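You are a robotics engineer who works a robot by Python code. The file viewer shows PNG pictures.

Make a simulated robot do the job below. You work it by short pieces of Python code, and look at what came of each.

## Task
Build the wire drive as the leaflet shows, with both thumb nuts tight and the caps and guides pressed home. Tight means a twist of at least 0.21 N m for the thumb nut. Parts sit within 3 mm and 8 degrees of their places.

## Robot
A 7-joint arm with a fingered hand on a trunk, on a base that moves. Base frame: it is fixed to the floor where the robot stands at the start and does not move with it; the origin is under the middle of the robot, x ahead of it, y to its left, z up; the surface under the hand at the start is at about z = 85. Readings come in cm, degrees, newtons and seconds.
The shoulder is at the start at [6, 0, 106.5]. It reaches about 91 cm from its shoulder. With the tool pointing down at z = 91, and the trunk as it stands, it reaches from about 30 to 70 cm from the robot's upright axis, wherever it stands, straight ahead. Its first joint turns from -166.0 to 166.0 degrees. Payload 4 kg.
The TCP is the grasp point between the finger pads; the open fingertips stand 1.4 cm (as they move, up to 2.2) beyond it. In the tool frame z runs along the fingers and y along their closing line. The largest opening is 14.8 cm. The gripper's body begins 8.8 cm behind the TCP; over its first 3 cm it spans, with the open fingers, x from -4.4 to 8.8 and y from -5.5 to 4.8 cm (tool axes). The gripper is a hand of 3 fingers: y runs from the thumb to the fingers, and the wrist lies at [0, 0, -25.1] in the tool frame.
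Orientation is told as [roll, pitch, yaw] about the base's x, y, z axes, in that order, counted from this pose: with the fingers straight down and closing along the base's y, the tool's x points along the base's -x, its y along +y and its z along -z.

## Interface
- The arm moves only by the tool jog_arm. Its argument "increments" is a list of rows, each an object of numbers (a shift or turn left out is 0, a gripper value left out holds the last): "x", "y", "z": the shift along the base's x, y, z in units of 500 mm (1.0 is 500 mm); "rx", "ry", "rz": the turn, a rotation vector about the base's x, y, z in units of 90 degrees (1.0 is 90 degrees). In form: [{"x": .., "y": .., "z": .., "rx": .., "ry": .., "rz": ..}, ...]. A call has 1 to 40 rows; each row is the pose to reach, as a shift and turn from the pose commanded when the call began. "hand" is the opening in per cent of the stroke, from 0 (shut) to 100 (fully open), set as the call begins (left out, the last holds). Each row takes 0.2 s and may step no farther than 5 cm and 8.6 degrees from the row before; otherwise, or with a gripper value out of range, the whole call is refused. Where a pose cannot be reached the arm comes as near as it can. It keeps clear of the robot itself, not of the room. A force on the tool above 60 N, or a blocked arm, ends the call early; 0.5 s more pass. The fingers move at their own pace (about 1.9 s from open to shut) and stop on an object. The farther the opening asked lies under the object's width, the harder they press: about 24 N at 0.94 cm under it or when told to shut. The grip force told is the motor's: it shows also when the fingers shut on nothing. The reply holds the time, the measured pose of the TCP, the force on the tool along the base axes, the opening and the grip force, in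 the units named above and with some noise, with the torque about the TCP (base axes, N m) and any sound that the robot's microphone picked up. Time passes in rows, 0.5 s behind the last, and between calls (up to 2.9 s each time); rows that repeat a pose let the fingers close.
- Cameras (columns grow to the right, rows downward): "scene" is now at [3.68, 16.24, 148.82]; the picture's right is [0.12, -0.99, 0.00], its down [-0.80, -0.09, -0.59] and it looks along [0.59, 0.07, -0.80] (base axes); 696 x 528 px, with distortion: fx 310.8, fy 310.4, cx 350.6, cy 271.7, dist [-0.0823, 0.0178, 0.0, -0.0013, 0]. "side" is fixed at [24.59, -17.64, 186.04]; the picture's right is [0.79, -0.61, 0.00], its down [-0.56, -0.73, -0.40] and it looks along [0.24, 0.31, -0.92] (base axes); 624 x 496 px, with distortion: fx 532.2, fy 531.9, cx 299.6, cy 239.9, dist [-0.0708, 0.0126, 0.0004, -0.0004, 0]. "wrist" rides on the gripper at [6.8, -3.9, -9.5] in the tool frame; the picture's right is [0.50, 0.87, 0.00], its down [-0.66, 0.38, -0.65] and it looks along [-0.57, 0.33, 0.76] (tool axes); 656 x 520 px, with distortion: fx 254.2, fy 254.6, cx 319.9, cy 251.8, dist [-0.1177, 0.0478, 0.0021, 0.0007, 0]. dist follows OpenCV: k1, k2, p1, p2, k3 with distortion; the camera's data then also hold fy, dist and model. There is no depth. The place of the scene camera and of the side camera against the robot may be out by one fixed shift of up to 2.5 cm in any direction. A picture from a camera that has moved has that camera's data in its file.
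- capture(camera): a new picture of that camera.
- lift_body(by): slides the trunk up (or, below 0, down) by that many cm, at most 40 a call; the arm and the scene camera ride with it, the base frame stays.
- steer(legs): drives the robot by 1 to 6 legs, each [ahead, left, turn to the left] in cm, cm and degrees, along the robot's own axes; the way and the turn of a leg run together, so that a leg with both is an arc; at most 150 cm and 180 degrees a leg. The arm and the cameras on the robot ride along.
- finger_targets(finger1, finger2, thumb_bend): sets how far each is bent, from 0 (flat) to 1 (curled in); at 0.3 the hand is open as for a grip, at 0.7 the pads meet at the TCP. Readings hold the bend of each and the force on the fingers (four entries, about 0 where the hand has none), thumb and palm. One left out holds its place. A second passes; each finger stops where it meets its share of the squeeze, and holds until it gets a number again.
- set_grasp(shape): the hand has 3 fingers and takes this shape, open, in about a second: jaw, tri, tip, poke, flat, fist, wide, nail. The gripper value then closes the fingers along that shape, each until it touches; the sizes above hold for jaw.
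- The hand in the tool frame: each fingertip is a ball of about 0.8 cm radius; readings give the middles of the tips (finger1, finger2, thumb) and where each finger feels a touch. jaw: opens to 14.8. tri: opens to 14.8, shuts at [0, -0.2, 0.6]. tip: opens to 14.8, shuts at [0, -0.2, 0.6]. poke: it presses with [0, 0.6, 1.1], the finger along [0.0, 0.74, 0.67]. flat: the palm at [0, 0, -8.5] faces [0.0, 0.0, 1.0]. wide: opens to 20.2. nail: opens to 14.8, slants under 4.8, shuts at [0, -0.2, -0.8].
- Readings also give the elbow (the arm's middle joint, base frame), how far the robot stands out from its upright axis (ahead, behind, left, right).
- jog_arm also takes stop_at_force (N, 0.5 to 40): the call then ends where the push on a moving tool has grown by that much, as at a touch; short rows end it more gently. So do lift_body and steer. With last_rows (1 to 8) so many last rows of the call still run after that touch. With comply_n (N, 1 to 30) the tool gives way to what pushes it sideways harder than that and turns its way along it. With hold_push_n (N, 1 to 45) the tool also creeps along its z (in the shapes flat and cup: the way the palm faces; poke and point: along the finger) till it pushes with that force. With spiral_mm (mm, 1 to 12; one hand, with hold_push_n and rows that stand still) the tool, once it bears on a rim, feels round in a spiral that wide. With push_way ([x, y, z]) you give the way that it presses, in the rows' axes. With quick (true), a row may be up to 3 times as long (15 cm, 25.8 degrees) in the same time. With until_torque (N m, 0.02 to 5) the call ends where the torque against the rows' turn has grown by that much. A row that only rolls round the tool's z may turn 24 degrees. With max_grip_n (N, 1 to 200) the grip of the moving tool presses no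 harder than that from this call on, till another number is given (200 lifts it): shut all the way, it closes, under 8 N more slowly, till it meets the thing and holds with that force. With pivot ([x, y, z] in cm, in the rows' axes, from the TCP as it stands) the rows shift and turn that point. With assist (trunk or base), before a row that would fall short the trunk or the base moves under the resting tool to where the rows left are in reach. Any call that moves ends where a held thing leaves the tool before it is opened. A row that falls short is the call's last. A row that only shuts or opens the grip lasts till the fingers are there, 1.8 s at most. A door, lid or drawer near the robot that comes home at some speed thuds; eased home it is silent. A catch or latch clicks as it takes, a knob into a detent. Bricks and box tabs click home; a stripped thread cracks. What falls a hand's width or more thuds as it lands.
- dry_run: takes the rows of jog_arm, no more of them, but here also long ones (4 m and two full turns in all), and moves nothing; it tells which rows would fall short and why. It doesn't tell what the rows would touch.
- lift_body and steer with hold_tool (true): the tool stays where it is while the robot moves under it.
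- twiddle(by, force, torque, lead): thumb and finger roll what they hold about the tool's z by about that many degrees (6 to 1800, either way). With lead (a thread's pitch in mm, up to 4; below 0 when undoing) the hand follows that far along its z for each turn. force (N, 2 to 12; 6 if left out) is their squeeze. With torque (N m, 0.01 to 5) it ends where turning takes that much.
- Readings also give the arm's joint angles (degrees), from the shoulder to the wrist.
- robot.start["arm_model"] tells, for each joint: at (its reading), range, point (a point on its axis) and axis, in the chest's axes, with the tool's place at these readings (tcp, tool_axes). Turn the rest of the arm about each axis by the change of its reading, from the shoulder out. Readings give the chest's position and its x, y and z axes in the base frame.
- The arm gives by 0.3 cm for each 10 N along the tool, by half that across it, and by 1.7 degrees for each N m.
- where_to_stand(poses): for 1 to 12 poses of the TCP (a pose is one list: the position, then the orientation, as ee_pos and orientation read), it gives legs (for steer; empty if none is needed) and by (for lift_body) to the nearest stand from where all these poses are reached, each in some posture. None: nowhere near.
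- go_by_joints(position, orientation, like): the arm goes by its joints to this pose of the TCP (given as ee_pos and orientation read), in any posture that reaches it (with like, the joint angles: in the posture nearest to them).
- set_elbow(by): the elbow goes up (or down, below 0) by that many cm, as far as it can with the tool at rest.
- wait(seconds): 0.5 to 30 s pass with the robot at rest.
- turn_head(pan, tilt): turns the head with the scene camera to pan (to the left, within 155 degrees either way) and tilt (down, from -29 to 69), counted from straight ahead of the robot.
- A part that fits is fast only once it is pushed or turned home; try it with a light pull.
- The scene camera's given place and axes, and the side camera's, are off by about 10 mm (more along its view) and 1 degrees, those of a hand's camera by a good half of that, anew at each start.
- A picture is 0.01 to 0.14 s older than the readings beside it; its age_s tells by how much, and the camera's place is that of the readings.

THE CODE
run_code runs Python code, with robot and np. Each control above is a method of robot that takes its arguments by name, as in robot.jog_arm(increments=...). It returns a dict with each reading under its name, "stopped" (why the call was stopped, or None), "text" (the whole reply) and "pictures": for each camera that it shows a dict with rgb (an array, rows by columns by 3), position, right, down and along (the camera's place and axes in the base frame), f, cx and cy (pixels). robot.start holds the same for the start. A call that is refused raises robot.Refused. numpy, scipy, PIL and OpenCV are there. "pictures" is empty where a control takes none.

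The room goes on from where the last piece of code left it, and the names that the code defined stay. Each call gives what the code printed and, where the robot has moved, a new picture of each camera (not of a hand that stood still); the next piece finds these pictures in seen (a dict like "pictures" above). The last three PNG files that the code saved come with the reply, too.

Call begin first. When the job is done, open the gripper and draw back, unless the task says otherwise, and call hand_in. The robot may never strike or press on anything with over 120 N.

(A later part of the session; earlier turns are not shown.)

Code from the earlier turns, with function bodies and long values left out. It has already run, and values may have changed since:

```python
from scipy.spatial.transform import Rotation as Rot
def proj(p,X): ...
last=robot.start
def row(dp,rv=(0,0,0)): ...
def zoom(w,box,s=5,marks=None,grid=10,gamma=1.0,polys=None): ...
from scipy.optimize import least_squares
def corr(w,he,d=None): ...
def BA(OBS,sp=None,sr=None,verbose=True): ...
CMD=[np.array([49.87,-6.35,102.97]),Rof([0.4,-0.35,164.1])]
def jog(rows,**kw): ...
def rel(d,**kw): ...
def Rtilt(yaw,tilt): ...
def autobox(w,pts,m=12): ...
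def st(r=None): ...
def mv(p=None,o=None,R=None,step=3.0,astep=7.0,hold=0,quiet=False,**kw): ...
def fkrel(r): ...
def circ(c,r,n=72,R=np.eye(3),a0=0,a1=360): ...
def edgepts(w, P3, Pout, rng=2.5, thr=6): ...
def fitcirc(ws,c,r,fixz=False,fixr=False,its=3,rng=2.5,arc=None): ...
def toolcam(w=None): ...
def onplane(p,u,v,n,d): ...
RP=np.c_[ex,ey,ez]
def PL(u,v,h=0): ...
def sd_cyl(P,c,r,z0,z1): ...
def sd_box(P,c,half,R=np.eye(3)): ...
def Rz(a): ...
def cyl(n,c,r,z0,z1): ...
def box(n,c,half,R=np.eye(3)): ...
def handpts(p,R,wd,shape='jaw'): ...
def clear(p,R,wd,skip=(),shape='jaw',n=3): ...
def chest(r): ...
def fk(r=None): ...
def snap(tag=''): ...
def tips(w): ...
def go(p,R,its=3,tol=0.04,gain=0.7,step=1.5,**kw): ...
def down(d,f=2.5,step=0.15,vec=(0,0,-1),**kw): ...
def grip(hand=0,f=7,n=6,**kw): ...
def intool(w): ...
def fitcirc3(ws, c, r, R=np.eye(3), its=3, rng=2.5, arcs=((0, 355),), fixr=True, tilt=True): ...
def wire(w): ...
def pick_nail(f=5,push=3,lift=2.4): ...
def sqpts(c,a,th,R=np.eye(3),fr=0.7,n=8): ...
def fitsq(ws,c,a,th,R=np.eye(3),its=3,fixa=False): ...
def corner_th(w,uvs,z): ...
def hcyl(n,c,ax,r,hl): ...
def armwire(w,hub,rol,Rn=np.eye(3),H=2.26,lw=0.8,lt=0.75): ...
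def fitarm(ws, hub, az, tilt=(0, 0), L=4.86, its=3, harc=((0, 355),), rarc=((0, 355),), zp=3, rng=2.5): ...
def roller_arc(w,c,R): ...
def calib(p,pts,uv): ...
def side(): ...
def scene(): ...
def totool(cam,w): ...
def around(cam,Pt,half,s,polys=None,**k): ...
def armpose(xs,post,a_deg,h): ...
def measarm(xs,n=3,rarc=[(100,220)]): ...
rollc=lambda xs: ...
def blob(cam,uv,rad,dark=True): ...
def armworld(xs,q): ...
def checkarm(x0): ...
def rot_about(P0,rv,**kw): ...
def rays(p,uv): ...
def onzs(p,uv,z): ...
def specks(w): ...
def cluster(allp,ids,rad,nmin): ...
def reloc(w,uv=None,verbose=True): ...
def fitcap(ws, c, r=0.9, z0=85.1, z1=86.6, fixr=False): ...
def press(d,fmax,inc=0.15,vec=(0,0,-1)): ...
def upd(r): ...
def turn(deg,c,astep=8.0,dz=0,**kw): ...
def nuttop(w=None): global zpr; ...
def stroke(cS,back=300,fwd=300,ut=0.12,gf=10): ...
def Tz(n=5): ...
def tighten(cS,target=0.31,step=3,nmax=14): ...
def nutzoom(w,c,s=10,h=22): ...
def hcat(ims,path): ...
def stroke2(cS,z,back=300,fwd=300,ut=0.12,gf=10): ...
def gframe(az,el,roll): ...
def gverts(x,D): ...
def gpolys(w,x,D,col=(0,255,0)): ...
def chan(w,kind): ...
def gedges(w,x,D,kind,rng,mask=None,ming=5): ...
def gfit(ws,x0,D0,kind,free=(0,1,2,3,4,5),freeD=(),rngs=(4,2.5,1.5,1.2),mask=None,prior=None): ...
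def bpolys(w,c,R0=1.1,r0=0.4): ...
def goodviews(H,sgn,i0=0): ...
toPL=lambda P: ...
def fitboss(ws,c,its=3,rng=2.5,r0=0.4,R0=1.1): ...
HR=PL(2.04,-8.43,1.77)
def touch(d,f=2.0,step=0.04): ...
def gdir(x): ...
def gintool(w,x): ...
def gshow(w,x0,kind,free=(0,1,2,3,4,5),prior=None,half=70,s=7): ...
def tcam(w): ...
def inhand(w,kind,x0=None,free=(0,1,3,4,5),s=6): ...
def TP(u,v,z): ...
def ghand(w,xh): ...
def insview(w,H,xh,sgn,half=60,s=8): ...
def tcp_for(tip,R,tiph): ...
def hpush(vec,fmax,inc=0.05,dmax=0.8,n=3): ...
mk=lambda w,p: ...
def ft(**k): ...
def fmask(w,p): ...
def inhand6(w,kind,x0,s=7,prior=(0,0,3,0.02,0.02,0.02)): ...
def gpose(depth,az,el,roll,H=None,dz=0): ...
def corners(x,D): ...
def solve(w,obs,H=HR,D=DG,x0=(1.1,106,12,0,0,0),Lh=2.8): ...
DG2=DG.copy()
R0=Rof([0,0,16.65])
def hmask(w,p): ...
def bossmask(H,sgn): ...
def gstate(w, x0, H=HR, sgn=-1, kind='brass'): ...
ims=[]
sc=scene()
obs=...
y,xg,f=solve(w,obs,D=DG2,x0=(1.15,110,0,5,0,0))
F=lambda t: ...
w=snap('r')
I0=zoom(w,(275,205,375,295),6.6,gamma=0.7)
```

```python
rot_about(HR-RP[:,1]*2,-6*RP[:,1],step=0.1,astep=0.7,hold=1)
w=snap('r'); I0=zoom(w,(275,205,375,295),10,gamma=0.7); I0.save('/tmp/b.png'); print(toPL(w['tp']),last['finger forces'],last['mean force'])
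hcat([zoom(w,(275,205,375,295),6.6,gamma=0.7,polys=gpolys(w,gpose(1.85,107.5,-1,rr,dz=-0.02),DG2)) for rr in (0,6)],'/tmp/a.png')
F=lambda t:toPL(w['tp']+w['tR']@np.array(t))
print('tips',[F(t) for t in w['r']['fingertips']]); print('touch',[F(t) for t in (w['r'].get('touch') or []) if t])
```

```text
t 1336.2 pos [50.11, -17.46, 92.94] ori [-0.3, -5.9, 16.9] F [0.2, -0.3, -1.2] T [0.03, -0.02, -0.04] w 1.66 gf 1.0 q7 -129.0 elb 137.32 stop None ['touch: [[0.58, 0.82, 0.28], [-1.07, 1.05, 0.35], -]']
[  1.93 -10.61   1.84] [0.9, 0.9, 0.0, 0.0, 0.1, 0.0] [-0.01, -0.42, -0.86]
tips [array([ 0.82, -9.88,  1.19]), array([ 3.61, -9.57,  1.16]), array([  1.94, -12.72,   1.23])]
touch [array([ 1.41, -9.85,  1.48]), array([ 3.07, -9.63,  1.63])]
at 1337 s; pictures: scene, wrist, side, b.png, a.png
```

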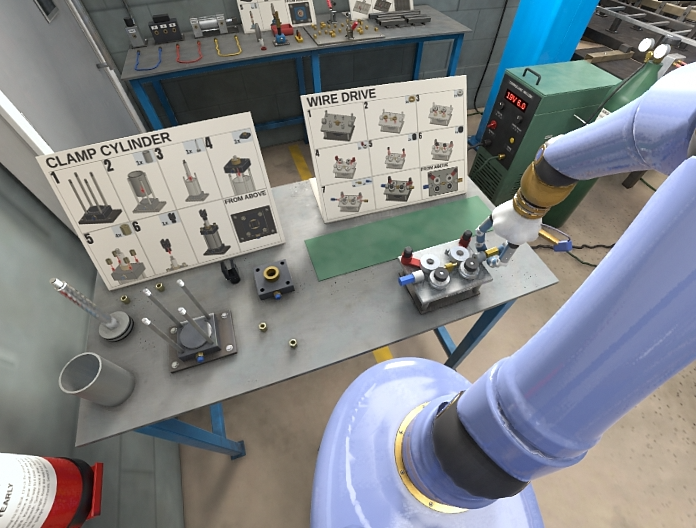

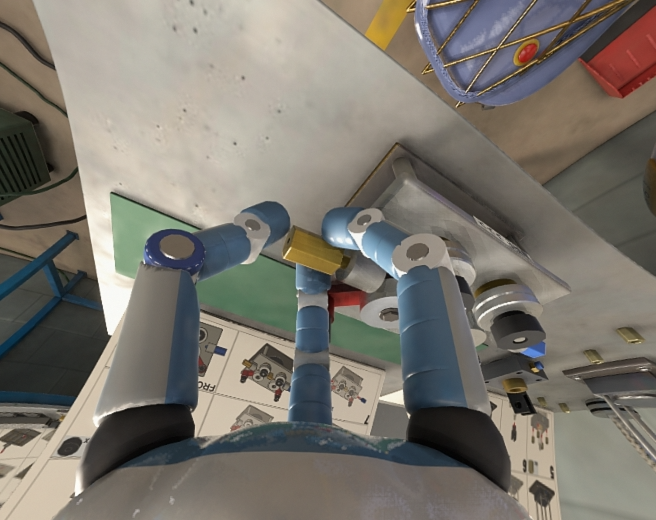

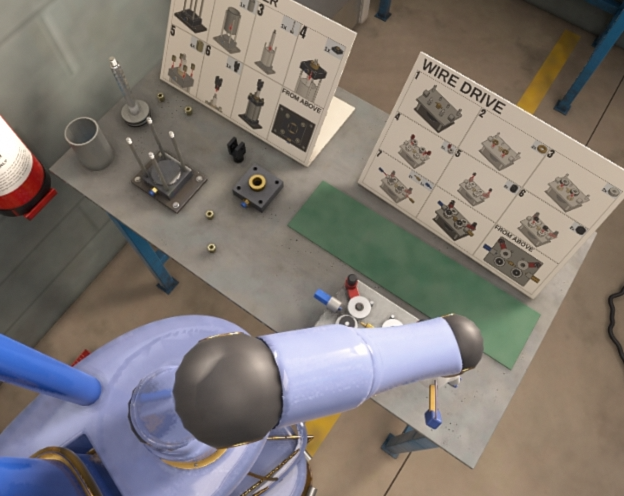

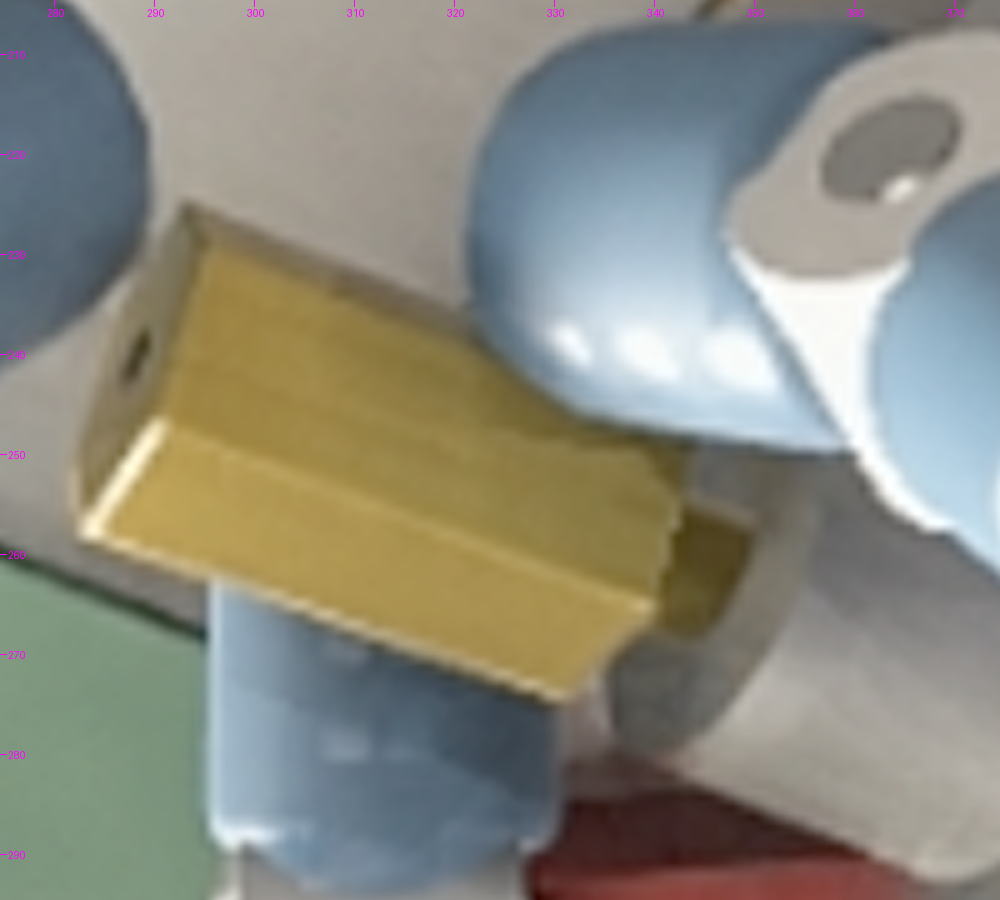

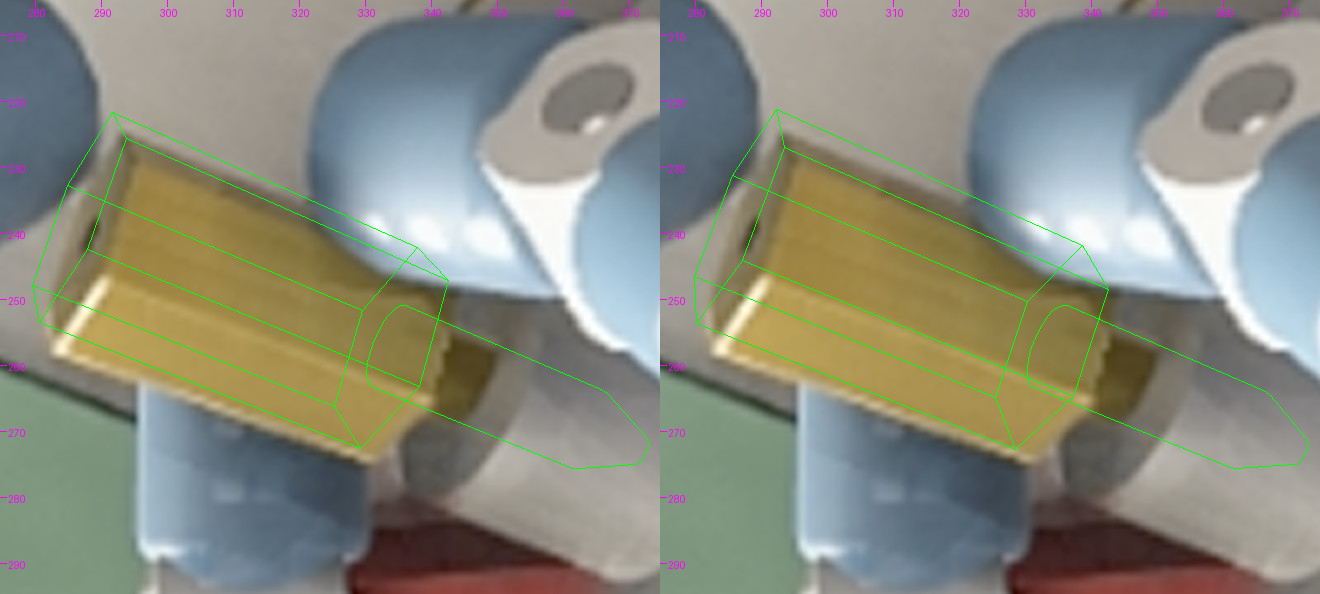

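```python
rel(-RP[:,0]*0.08+np.array([0,0,-0.1]),step=0.05,quiet=True,hold=1)
ft(thumb_bend=0.648)
ft(thumb_bend=0.656)
w=snap('r'); I0=zoom(w,(275,205,375,295),6.6,gamma=0.7)
r=down(0.7,f=2.5,step=0.04,vec=RP[:,1])
w=snap('r'); I1=zoom(w,(275,205,375,295),6.6,gamma=0.7); hcat([I0,I1],'/tmp/a.png')
F=lambda t:toPL(w['tp']+w['tR']@np.array(t))
print(toPL(w['tp']),last['finger forces'],last['mean force'])
print('tips',[F(t) for t in w['r']['fingertips']]); print('touch',[F(t) for t in (w['r'].get('touch') or []) if t])
sc=scene(); hcat([around(sc,HR-RP[:,1]*0.5,22,14)],'/tmp/c.png')
```

```text
{'thumb_bend': 0.648} bend [0.65, 0.65, 0.64] ff [0.0, 0.7, 0.0, 0.0, 0.2, 0.1] tips [[1.54, 0.93, 0.63], [-1.66, 0.87, 0.5], [0.01, -1.84, 0.58]] touch [None, [-0.89, 0.96, 0.28], None] F [2.33, 0.17, -0.37] None
{'thumb_bend': 0.656} bend [0.65, 0.65, 0.65] ff [0.0, 2.4, 0.0, 0.1, 0.0, 0.0] tips [[1.54, 0.93, 0.63], [-1.36, 0.8, 0.75], [-0.01, -1.8, 0.58]] touch [None, [-0.9, 0.85, 0.32], None] F [1.65, 1.05, 0.62] None
down: stopped in row 15: the force on the tool changed by as much as was asked; the commanded pose now lies on the row's line, as far along as the tool got | at [ 50.1  -17.02  92.87] ori [ 1.43 -5.79  0.22] F [0.18, -0.05, -0.13] T [-0.01, 0.0, -0.01] ff [0.1, 0.8, 0.0, 0.1, 0.0, 0.0] w 1.6
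t 1345.7 pos [50.02, -16.99, 92.86] ori [-0.3, -5.9, 16.8] F [0.1, -0.1, -1.1] T [-0.01, -0.01, -0.03] w 1.59 gf 0.5 q7 -128.6 elb 137.11 stop stopped in row 15: the force on the tool changed by as much as was asked; the commanded pose now lies on the row's line, as far along as the tool got ['touch: [-, [-1.29, 1.9, 0.3], -]', "stopped in row 15: the force on the tool changed by as much as was asked; the commanded pose now lies on the row's line, as far along as the tool got"]
[  1.87 -10.34   1.72] [0.0, 2.6, 0.0, 0.1, 0.1, 0.0] [1.74, -0.85, -0.63]
tips [array([ 0.41, -9.42,  0.92]), array([ 3.34, -8.97,  1.33]), array([  1.95, -12.14,   1.15])]
touch [array([ 2.95, -8.65,  1.64])]
at 1347 s; pictures: scene, wrist, side, a.png, c.png
```

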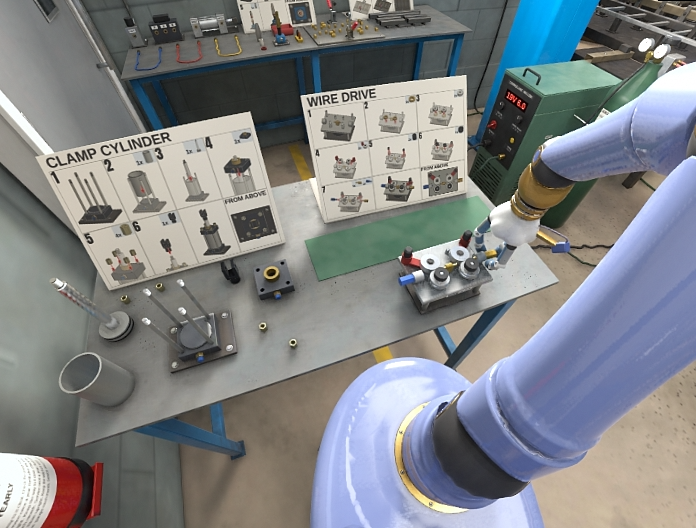

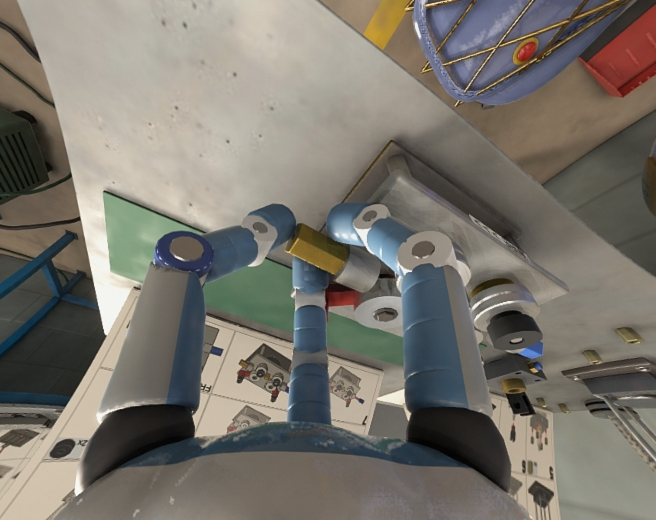

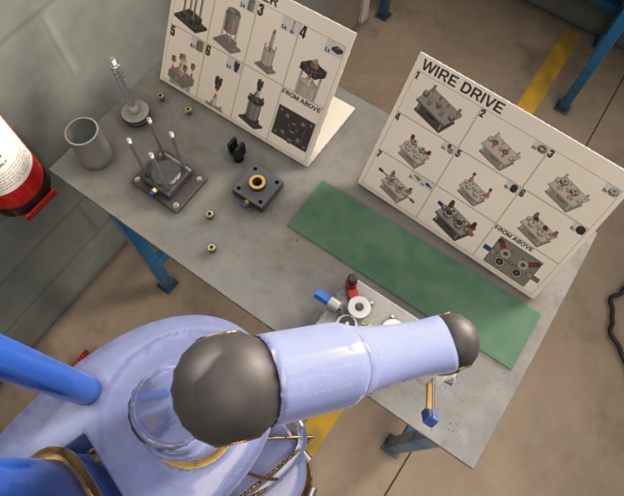

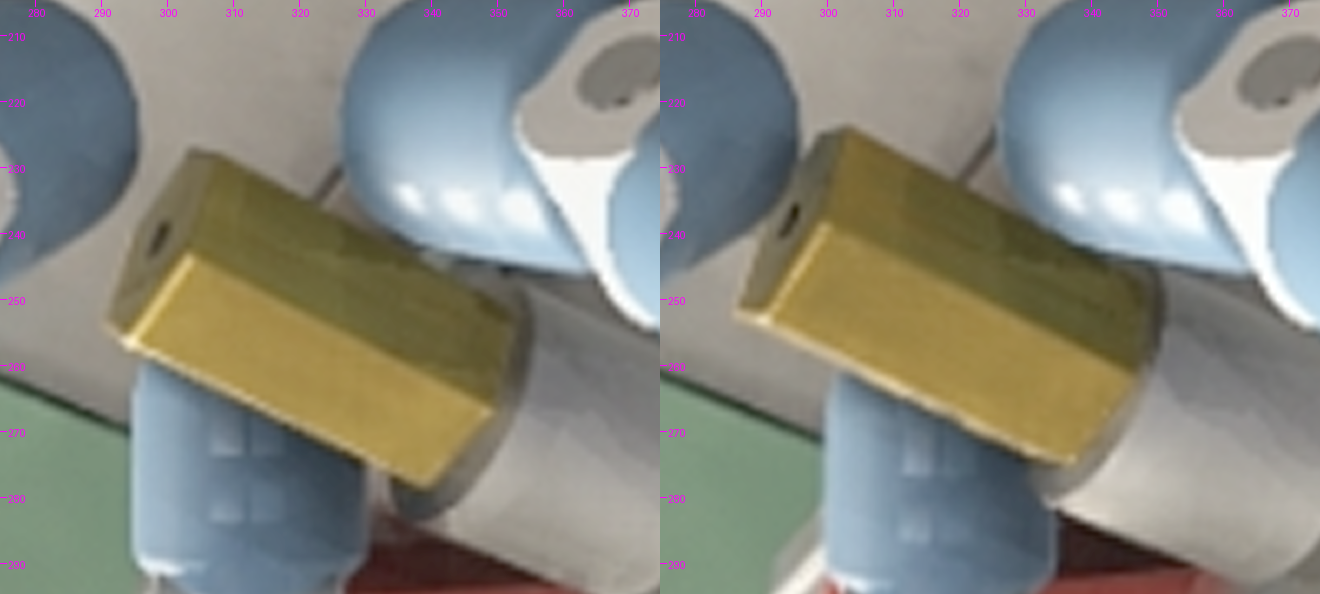

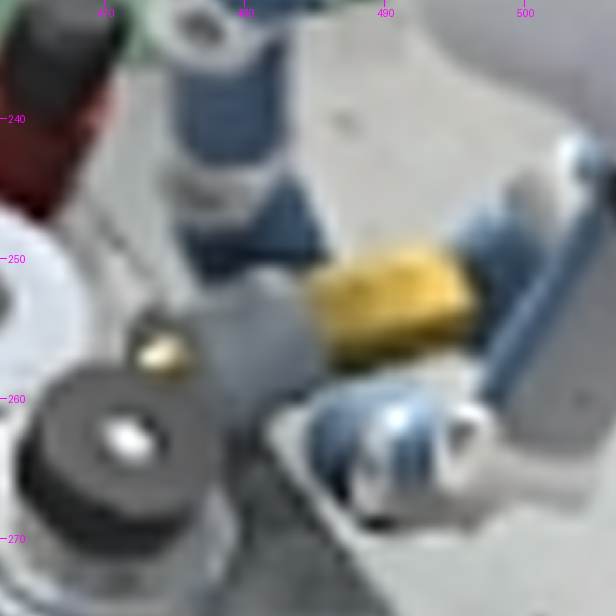

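```python
r=upd(robot.finger_targets(finger1=0.615,finger2=0.615,thumb_bend=0.615)); print(r['text'])
r=down(0.9,f=2.5,step=0.1,vec=-RP[:,1])
va=[snap('r')]
r=down(2.2,f=2.5,step=0.2,vec=-RP[:,1])
mv(TP(2.04,-13.6,95.2),R=R0,step=0.5,hand=30,hold=1,quiet=True); va.append(snap('r'))
mv(TP(1.0,-14.2,94.2),o=[0,0,38],step=0.7,hold=1,quiet=True); va.append(snap('r'))
hcat([around(a,HR-RP[:,1]*1.4,42,5.2,gamma=0.7) for a in va],'/tmp/b.png')
hcat([around(a,HR-RP[:,1]*1.4,42,5.2,gamma=0.7,polys=gpolys(a,gpose(2.55,106.65,0,0),DG2)) for a in va],'/tmp/a.png')
```

```text
time: 1348.0
ee_pos: [49.97, -16.98, 92.81]
orientation: [-0.3, -5.9, 16.9]
ft_force: [0.4, -0.5, -0.3]
mean force: [0.43, 0.13, -0.12]
wrist_torque: [0.0, 0.01, 0.02]
grip_width: 2.74
grip_force: 0.1
shape: fingers
bend: [0.61, 0.61, 0.62]
finger forces: [0.0, 0.0, 0.0, 0.0, 0.0, 0.0]
fingertips: [[2.1, 1.17, 0.54], [-2.25, 1.18, 0.59], [0.06, -2.46, 0.56]]
joint angles: [52.4, 16.0, 28.0, 119.1, -5.4, 42.2, -128.7]
elbow: [22.99, -8.75, 137.23]
trunk travel left (down, up): [-49.2, 9.8]
robot x, y, heading: [8.21, 0.12, -0.2]
stands out: [46.8, 32.3, 32.8, 26.1]
chest position: [7.96, 0.0, 105.81]
chest axes: [[1.0, 0.0, 0.0], [0.0, 1.0, 0.0], [0.0, 0.0, 1.0]]
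head pan, tilt: [-3.1, 54.9]
down: None | at [ 50.31 -17.86  92.78] ori [ 1.44 -5.72  0.27] F [0.28, -0.2, 0.18] T [-0.04, 0.0, 0.04] ff [0.0, 0.0, 0.0, 0.0, 0.0, 0.1] w 2.76
t 1350.1 pos [50.37, -17.78, 92.89] ori [-0.3, -5.9, 16.9] F [-0.1, -0.1, -0.1] T [0.0, -0.01, -0.03] w 2.76 gf 0.1 q7 -129.4 elb 136.77 stop None []
down: None | at [ 50.92 -19.94  92.76] ori [ 1.47 -5.7   0.28] F [0.16, 0.04, -0.49] T [0.0, -0.01, 0.0] ff [0.0, 0.1, 0.0, 0.0, 0.1, 0.0] w 2.76
t 1353.6 pos [50.84, -19.96, 92.8] ori [-0.2, -5.9, 16.9] F [0.8, -0.2, 0.3] T [0.01, 0.0, -0.02] w 2.76 gf 0.1 q7 -131.1 elb 136.43 stop None []
Traceback (most recent call last):
  File "code154", line 6, in <module>
    mv(TP(1.0,-14.2,94.2),o=[0,0,38],step=0.7,hold=1,quiet=True); va.append(snap('r'))
    ~~^^^^^^^^^^^^^^^^^^^^^^^^^^^^^^^^^^^^^^^^^^^^^^^^^^^^^^^^^^
  File "code21", line 14, in mv
    assert abs(q7)<160 or abs(q7)<abs(last['joint angles'][6]), ('joint 7 would be',q7)
           ^^^^^^^^^^^^^^^^^^^^^^^^^^^^^^^^^^^^^^^^^^^^^^^^^^^
AssertionError: ('joint 7 would be', np.float64(-165.07998328666304))
at 1356 s; pictures: scene, wrist, side
```

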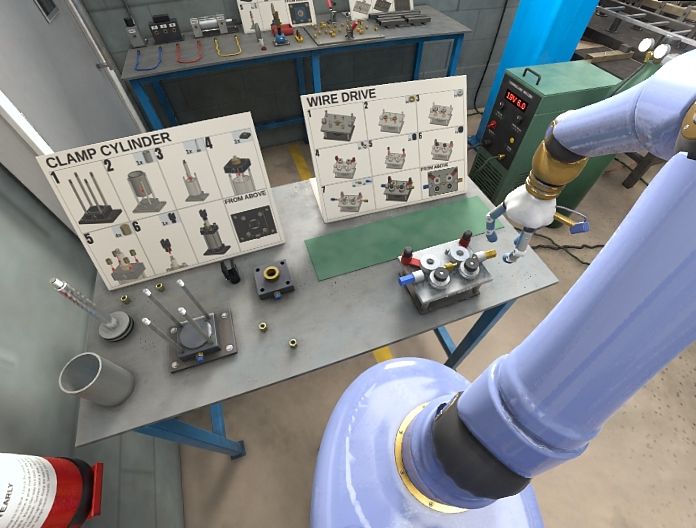

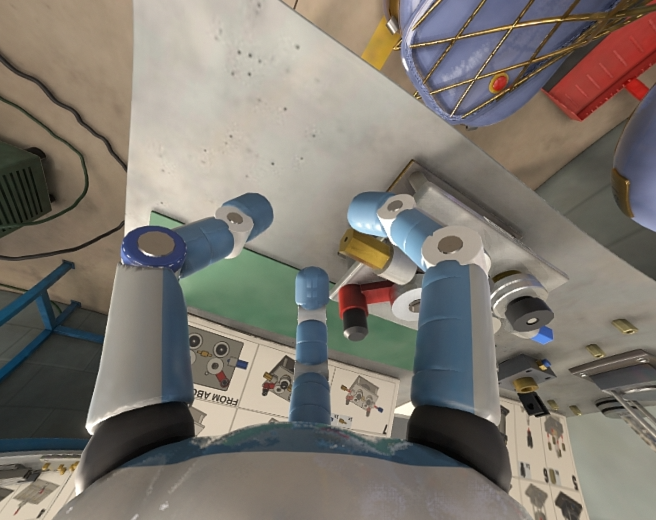

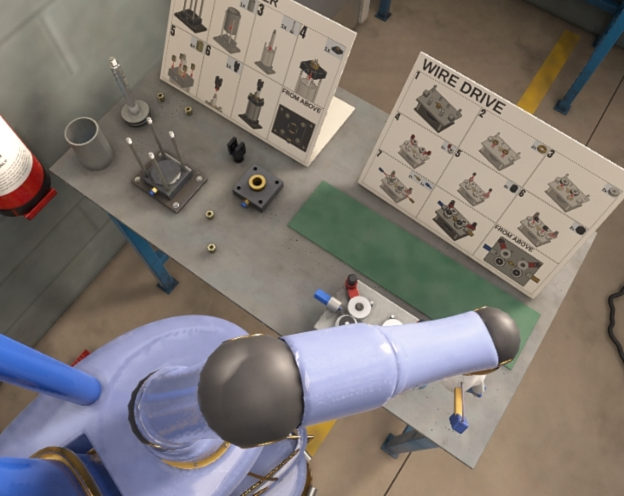

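```python
print(last['joint angles'],last['elbow'])
mv(TP(1.0,-14.0,94.6),step=0.7,hold=1,quiet=True); va.append(snap('r'))
hcat([around(a,HR-RP[:,1]*1.4,36,6,gamma=0.7) for a in va],'/tmp/b.png')
hcat([around(a,HR-RP[:,1]*1.4,36,6,gamma=0.7,polys=gpolys(a,gpose(2.55,106.65,0,-20),DG2)) for a in va],'/tmp/a.png')
```

```text
[49.7, 19.8, 25.2, 108.7, -10.4, 53.3, -125.5] [24.84, -10.08, 136.14]
at 1357 s; pictures: scene, wrist, side, b.png, a.png
```

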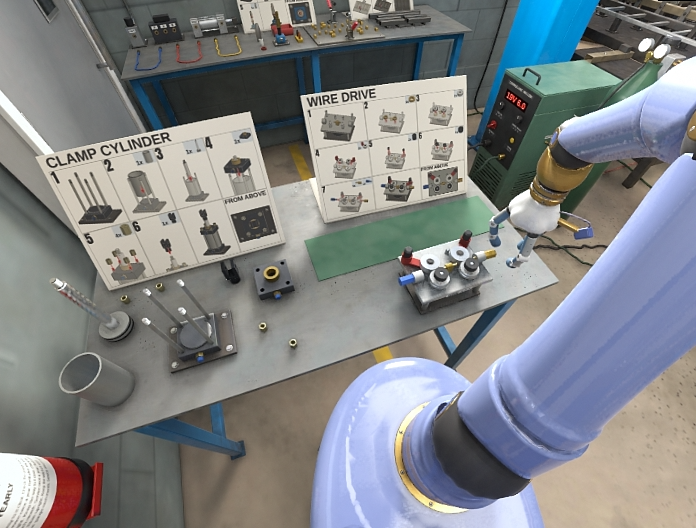

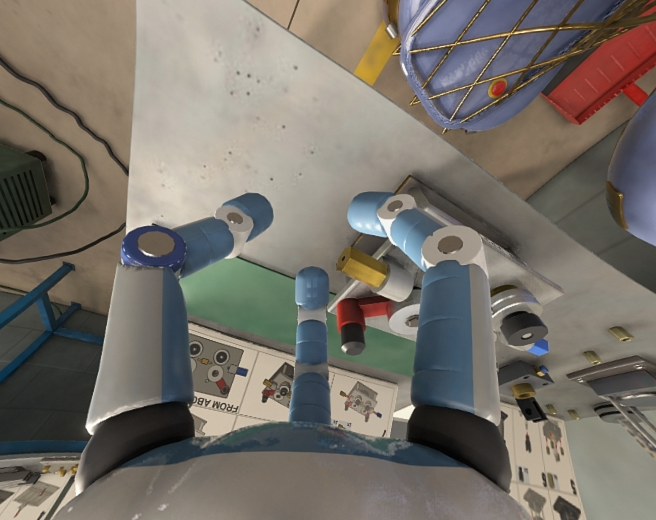

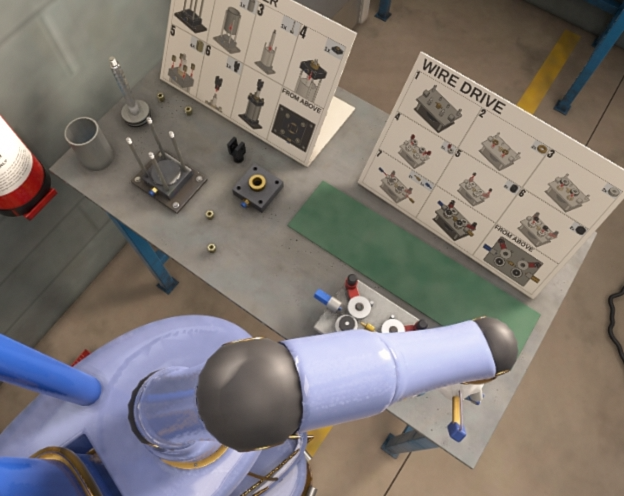

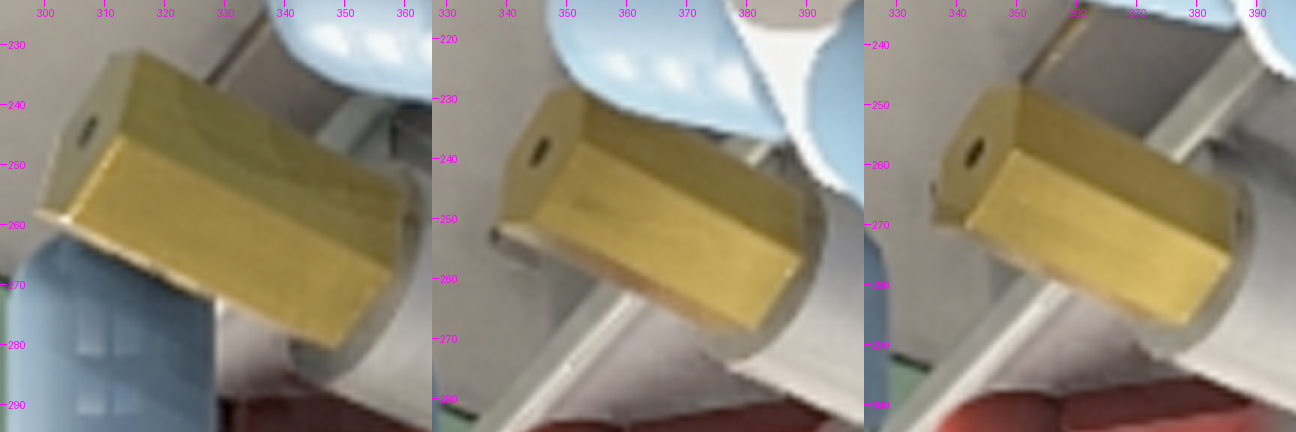

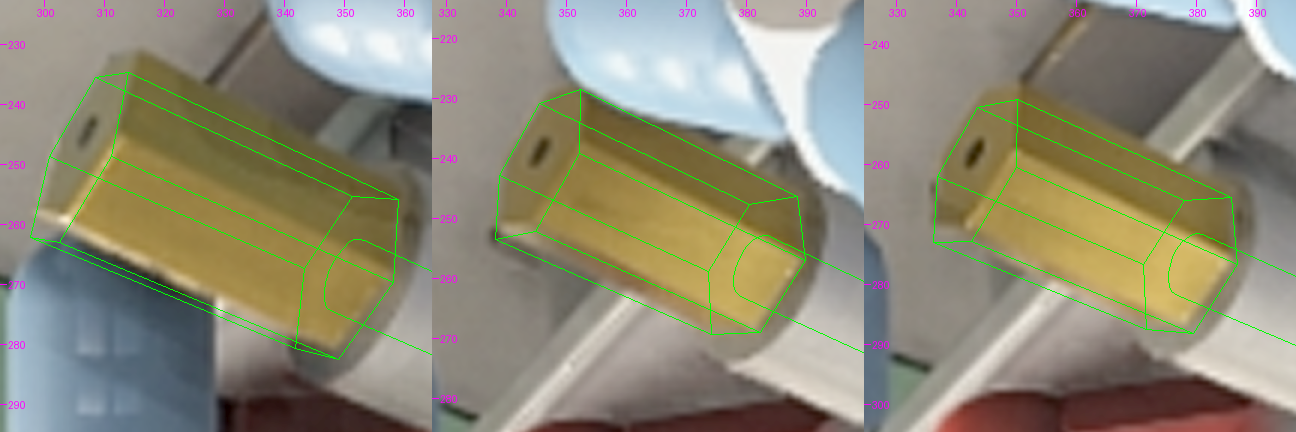

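```python
def solve2(wobs,H,x0,D=DG2):
    def mk(y): return gpose(y[0],y[1],y[2],y[3],H=H+RP[:,0]*y[4],dz=y[5])
    def res(y):
        Hh=corners(mk(y),D); Pn=np.vstack([Hh,Hh[6:].mean(0)])
        return np.r_[np.concatenate([proj(w,Pn[i])-np.array(p) for w,obs in wobs for i,p in obs]),y[4]*8,(y[5]+0.03)*8]
    s=least_squares(res,x0); return s.x,mk(s.x),s.fun
y,xg,f=solve2([(va[0],[(7,(313,245)),(8,(303.7,259.3)),(9,(298.7,258)),(12,(307.3,244.5)),(1,(357.7,268)),(2,(348.5,280.3))]),(va[2],[(7,(350,257.7)),(8,(341.5,270)),(12,(343,258.2)),(1,(385.5,276)),(2,(378,286.7))])],HR,(2.5,106,3,-20,0,0)); print(y,np.abs(f).max())
roll=y[3]
Rg=Rot.from_rotvec(RP[:,1]*roll,degrees=True).as_matrix()@R0
def tcp_ax(v,R,h=1.70,u=2.04,zt=0.62): return PL(u,v,h)-R@np.array([0,0,zt])
for v in (-14.5,-12,-10.6): print(v,clear(tcp_ax(v,Rg),Rg,3.6),clear(tcp_ax(v,R0),R0,1.9))
print(robot.dry_run(increments=[row(tcp_ax(-14.5,Rg)-CMD[0],Rot.from_matrix(Rg@CMD[1].T).as_rotvec(degrees=True))])['text'])
mv(TP(2.04,-15,94.5),step=0.7,quiet=True)
ft(finger1=0.60,finger2=0.60,thumb_bend=0.648)
go(tcp_ax(-14.5,Rg),Rg,its=2,step=0.4,astep=2.5)
print(last['joint angles'],last['elbow'])
```

```text
[  2.59 105.12   2.06 -18.38   0.05  -0.18] 1.1615083063292566
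-14.5 [(3.12, 'ped'), (3.79, 'plate'), (3.81, 'capR')] [(3.43, 'capR'), (3.77, 'hubR'), (3.97, 'bossR')]
-12 [(1.16, 'ped'), (1.72, 'bossR'), (1.72, 'capR')] [(1.27, 'capR'), (1.72, 'hubR'), (1.74, 'bossR')]
-10.6 [(0.25, 'ped'), (0.63, 'bossR'), (0.68, 'plate')] [(0.3, 'capR'), (0.51, 'bossR'), (0.81, 'hubR')]
every row is in reach
fingertips at the last pose, as now bent (base frame): [[48.5, -20.4, 91.6], [53.3, -19.0, 93.3], [52.1, -24.0, 92.5]]
{'finger1': 0.6, 'finger2': 0.6, 'thumb_bend': 0.648} bend [0.6, 0.6, 0.64] ff [0.0, 0.0, 0.0, 0.1, 0.0, 0.0] tips [[2.29, 1.36, 0.63], [-2.24, 1.29, 0.61], [-0.03, -1.9, 0.59]] touch None F [-0.19, 0.15, -0.33] None
go: 2 at [ 51.37 -21.13  93.4 ] err [ 0.05  0.01 -0.01] ori [  5.27 -17.88  -0.71] F [-0.21, -0.28, -0.07] w 2.51 q7 -150.2 None
[67.4, 17.3, 33.3, 119.9, 9.3, 34.3, -150.2] [20.83, -11.3, 136.76]
at 1364 s; pictures: scene, wrist, side
```

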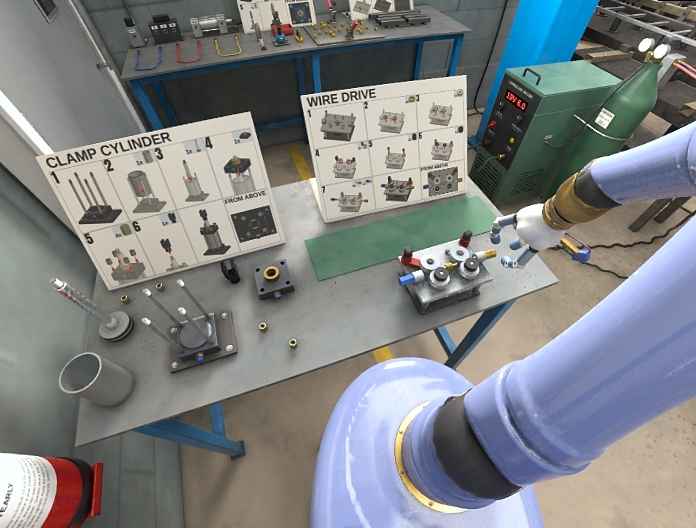

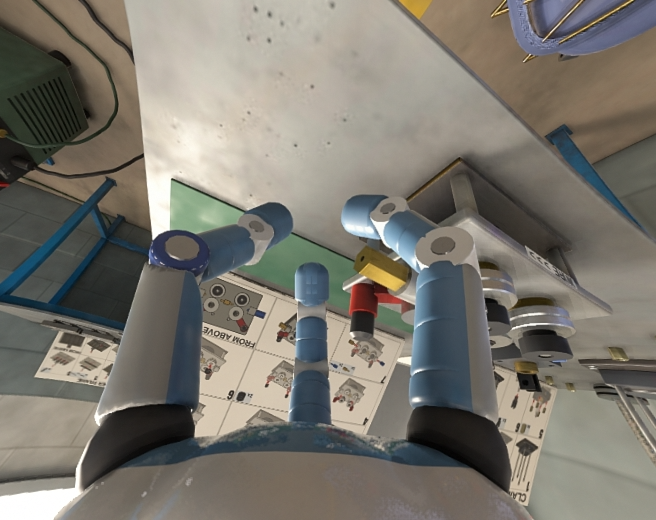

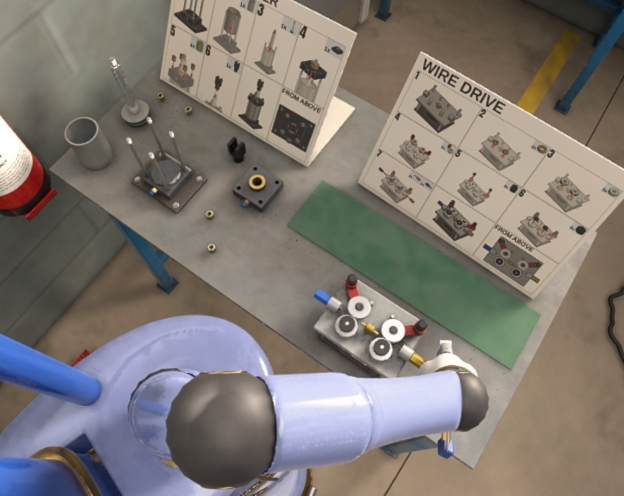

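```python
go(tcp_ax(-12.6,Rg,h=1.55),Rg,its=2,step=0.3)
r=down(1.95,f=2.0,step=0.08,vec=RP[:,1])
w=snap('r'); I0=zoom(w,(275,205,375,295),6.6,gamma=0.7,polys=gpolys(w,xg,DG2))
for b in (0.625,0.638,0.646,0.652):
    r=ft(finger1=b,finger2=b)
    if min(r['finger forces'][:2])>1.0 or max(r['finger forces'][:2])>3: break
w=snap('r'); I1=zoom(w,(275,205,375,295),6.6,gamma=0.7,polys=gpolys(w,xg,DG2)); hcat([I0,I1],'/tmp/a.png')
F=lambda t:toPL(w['tp']+w['tR']@np.array(t))
print(toPL(w['tp']),'tips',[F(t) for t in w['r']['fingertips']]); print('touch',[F(t) for t in (w['r'].get('touch') or []) if t])
```

```text
go: 2 at [ 50.76 -19.4   93.24] err [-0.01 -0.08 -0.01] ori [  5.24 -17.43  -0.78] F [-0.15, 0.18, -0.03] w 2.51 q7 -149.2 None
down: None | at [ 50.23 -17.52  93.26] ori [  5.23 -17.42  -0.74] F [0.14, 0.16, -0.13] T [-0.04, -0.02, 0.0] ff [0.0, 0.1, 0.0, 0.1, 0.1, 0.0] w 2.51
t 1373.9 pos [50.27, -17.41, 93.26] ori [-0.1, -18.1, 16.8] F [-0.4, -0.3, 0.4] T [-0.01, 0.0, -0.01] w 2.51 gf 0.1 q7 -148.8 elb 137.94 stop None []
{'finger1': 0.625, 'finger2': 0.625} bend [0.62, 0.62, 0.64] ff [0.0, 0.0, 0.1, 0.0, 0.1, 0.0] tips [[2.01, 1.13, 0.67], [-1.98, 1.11, 0.64], [-0.03, -1.9, 0.59]] touch None F [0.34, 0.48, 0.38] None
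{'finger1': 0.638, 'finger2': 0.638} bend [0.63, 0.63, 0.64] ff [0.1, 0.0, 0.0, 0.0, 0.1, 0.1] tips [[1.79, 1.11, 0.62], [-1.79, 0.97, 0.53], [0.03, -1.97, 0.59]] touch None F [0.42, 0.06, 0.23] None
{'finger1': 0.646, 'finger2': 0.646} bend [0.64, 0.64, 0.64] ff [0.3, 0.3, 0.0, 0.0, 0.0, 0.0] tips [[1.73, 0.93, 0.66], [-1.69, 0.85, 0.58], [0.03, -1.97, 0.59]] touch None F [-0.37, -0.1, 0.49] None
{'finger1': 0.652, 'finger2': 0.652} bend [0.65, 0.65, 0.64] ff [3.7, 4.0, 0.0, 0.0, 0.0, 0.1] tips [[1.47, 0.79, 0.59], [-1.43, 0.83, 0.62], [0.0, -1.88, 0.67]] touch [[0.92, 0.64, 0.63], [-0.95, 0.83, 0.62], None] F [0.55, 0.01, -0.37] None
[  1.85 -10.72   2.14] tips [array([ 0.63, -9.93,  1.12]), array([ 3.4 , -9.89,  2.  ]), array([  2.06, -12.6 ,   1.51])]
touch [array([ 1.2 , -9.96,  1.14]), array([ 2.95, -9.98,  1.71])]
at 1381 s; pictures: scene, wrist, side, a.png
```

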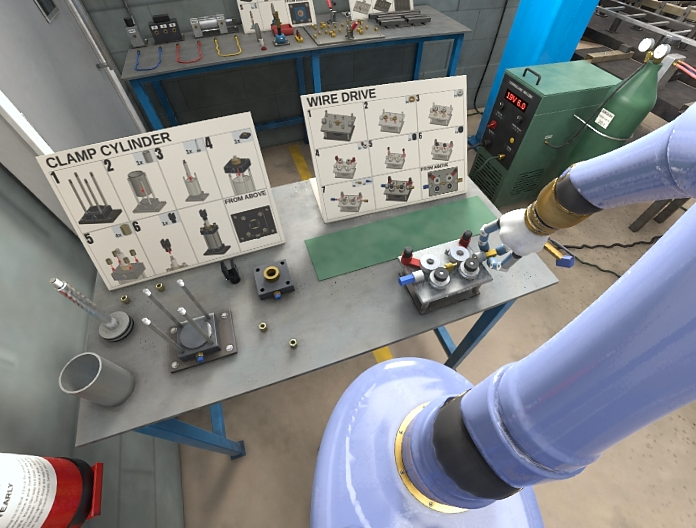

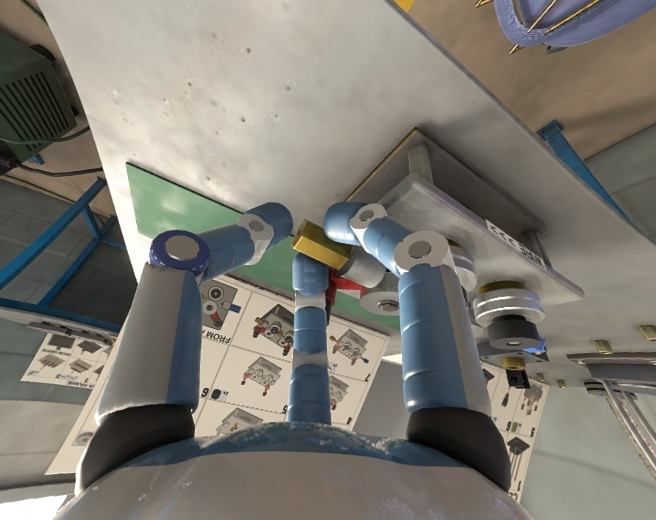

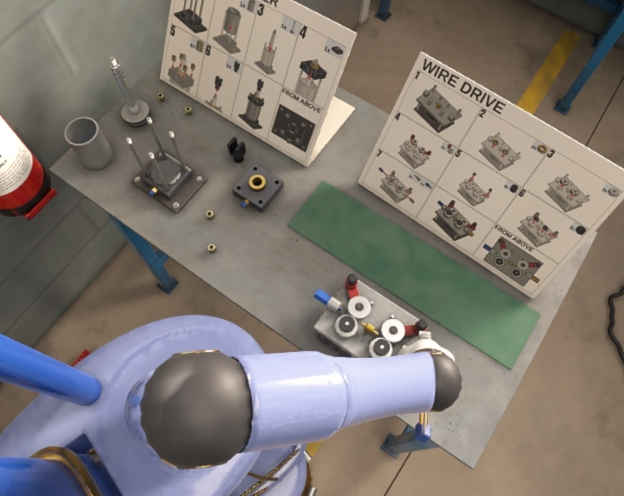

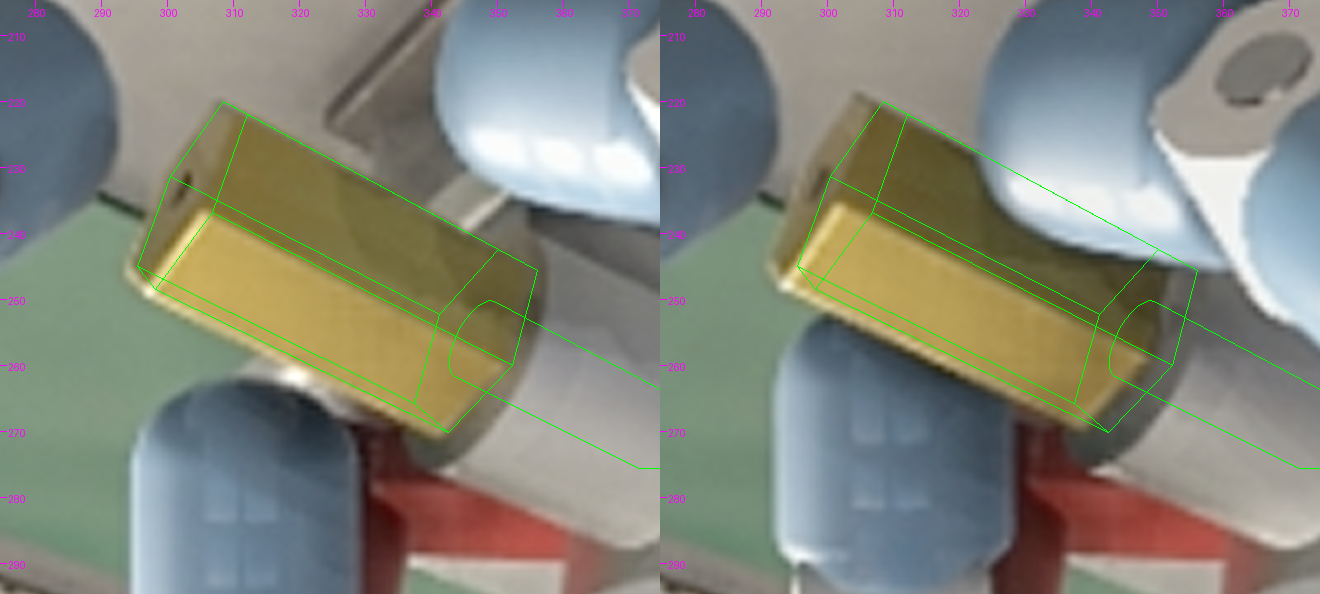

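```python
rel([0,0,0.1],step=0.05,quiet=True,hold=1)
Pax=fk()[0]+fk()[1]@np.array([0,0.8,0.65]); print(toPL(Pax))
for k in range(3):
    rot_about(Pax,RP[:,1]*6.1,step=0.1,astep=0.8,hold=1,quiet=True); upd(robot.wait(seconds=0.5))
    pa_=toPL(fk()[0]+fk()[1]@np.array([0,0.8,0.65])); print(pa_,last['finger forces'],np.array(last['mean force'])@RP,last['fingertips'])
    d=np.array([2.05,pa_[1],1.64])-pa_
    if np.abs(d).max()>0.06: rel(RP@d*0.7,step=0.05,quiet=True,hold=1)
    Pax=fk()[0]+fk()[1]@np.array([0,0.8,0.65])
w=snap('r'); zoom(w,(275,205,375,295),10,gamma=0.7).save('/tmp/b.png')
hcat([zoom(w,(275,205,375,295),6.6,gamma=0.7,polys=gpolys(w,gpose(2.3,106.65,0,rr,dz=-0.1),DG2)) for rr in (0,-8)],'/tmp/a.png')
F=lambda t:toPL(w['tp']+w['tR']@np.array(t))
print(toPL(w['tp']),last['orientation'],'tips',[F(t) for t in w['r']['fingertips']]); print('touch',[F(t) for t in (w['r'].get('touch') or []) if t])
```

```text
[ 2.03 -9.9   1.57]
[ 2.02 -9.85  1.61] [3.7, 3.5, 0.0, 0.0, 0.0, 0.0] [ 0.17 -0.22  0.06] [[1.43, 0.71, 0.57], [-1.52, 0.71, 0.66], [0.0, -1.88, 0.67]]
[ 1.96 -9.71  1.54] [3.4, 3.7, 0.1, 0.0, 0.0, 0.0] [ 0.36 -0.16  0.12] [[1.43, 0.71, 0.57], [-1.48, 0.6, 0.74], [0.0, -1.88, 0.67]]
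[ 2.13 -9.81  1.6 ] [3.6, 3.4, 0.1, 0.0, 0.0, 0.1] [-0.32 -0.07 -0.23] [[1.43, 0.71, 0.57], [-1.44, 0.84, 0.69], [0.0, -1.88, 0.67]]
[  2.1  -10.57   2.22] [-0.1, 0.1, 16.5] tips [array([ 0.67, -9.87,  1.65]), array([ 3.54, -9.73,  1.53]), array([  2.1 , -12.45,   1.56])]
touch [array([ 1.22, -9.81,  1.53]), array([ 3.03, -9.81,  1.55])]
at 1391 s; pictures: scene, wrist, side, b.png, a.png
```

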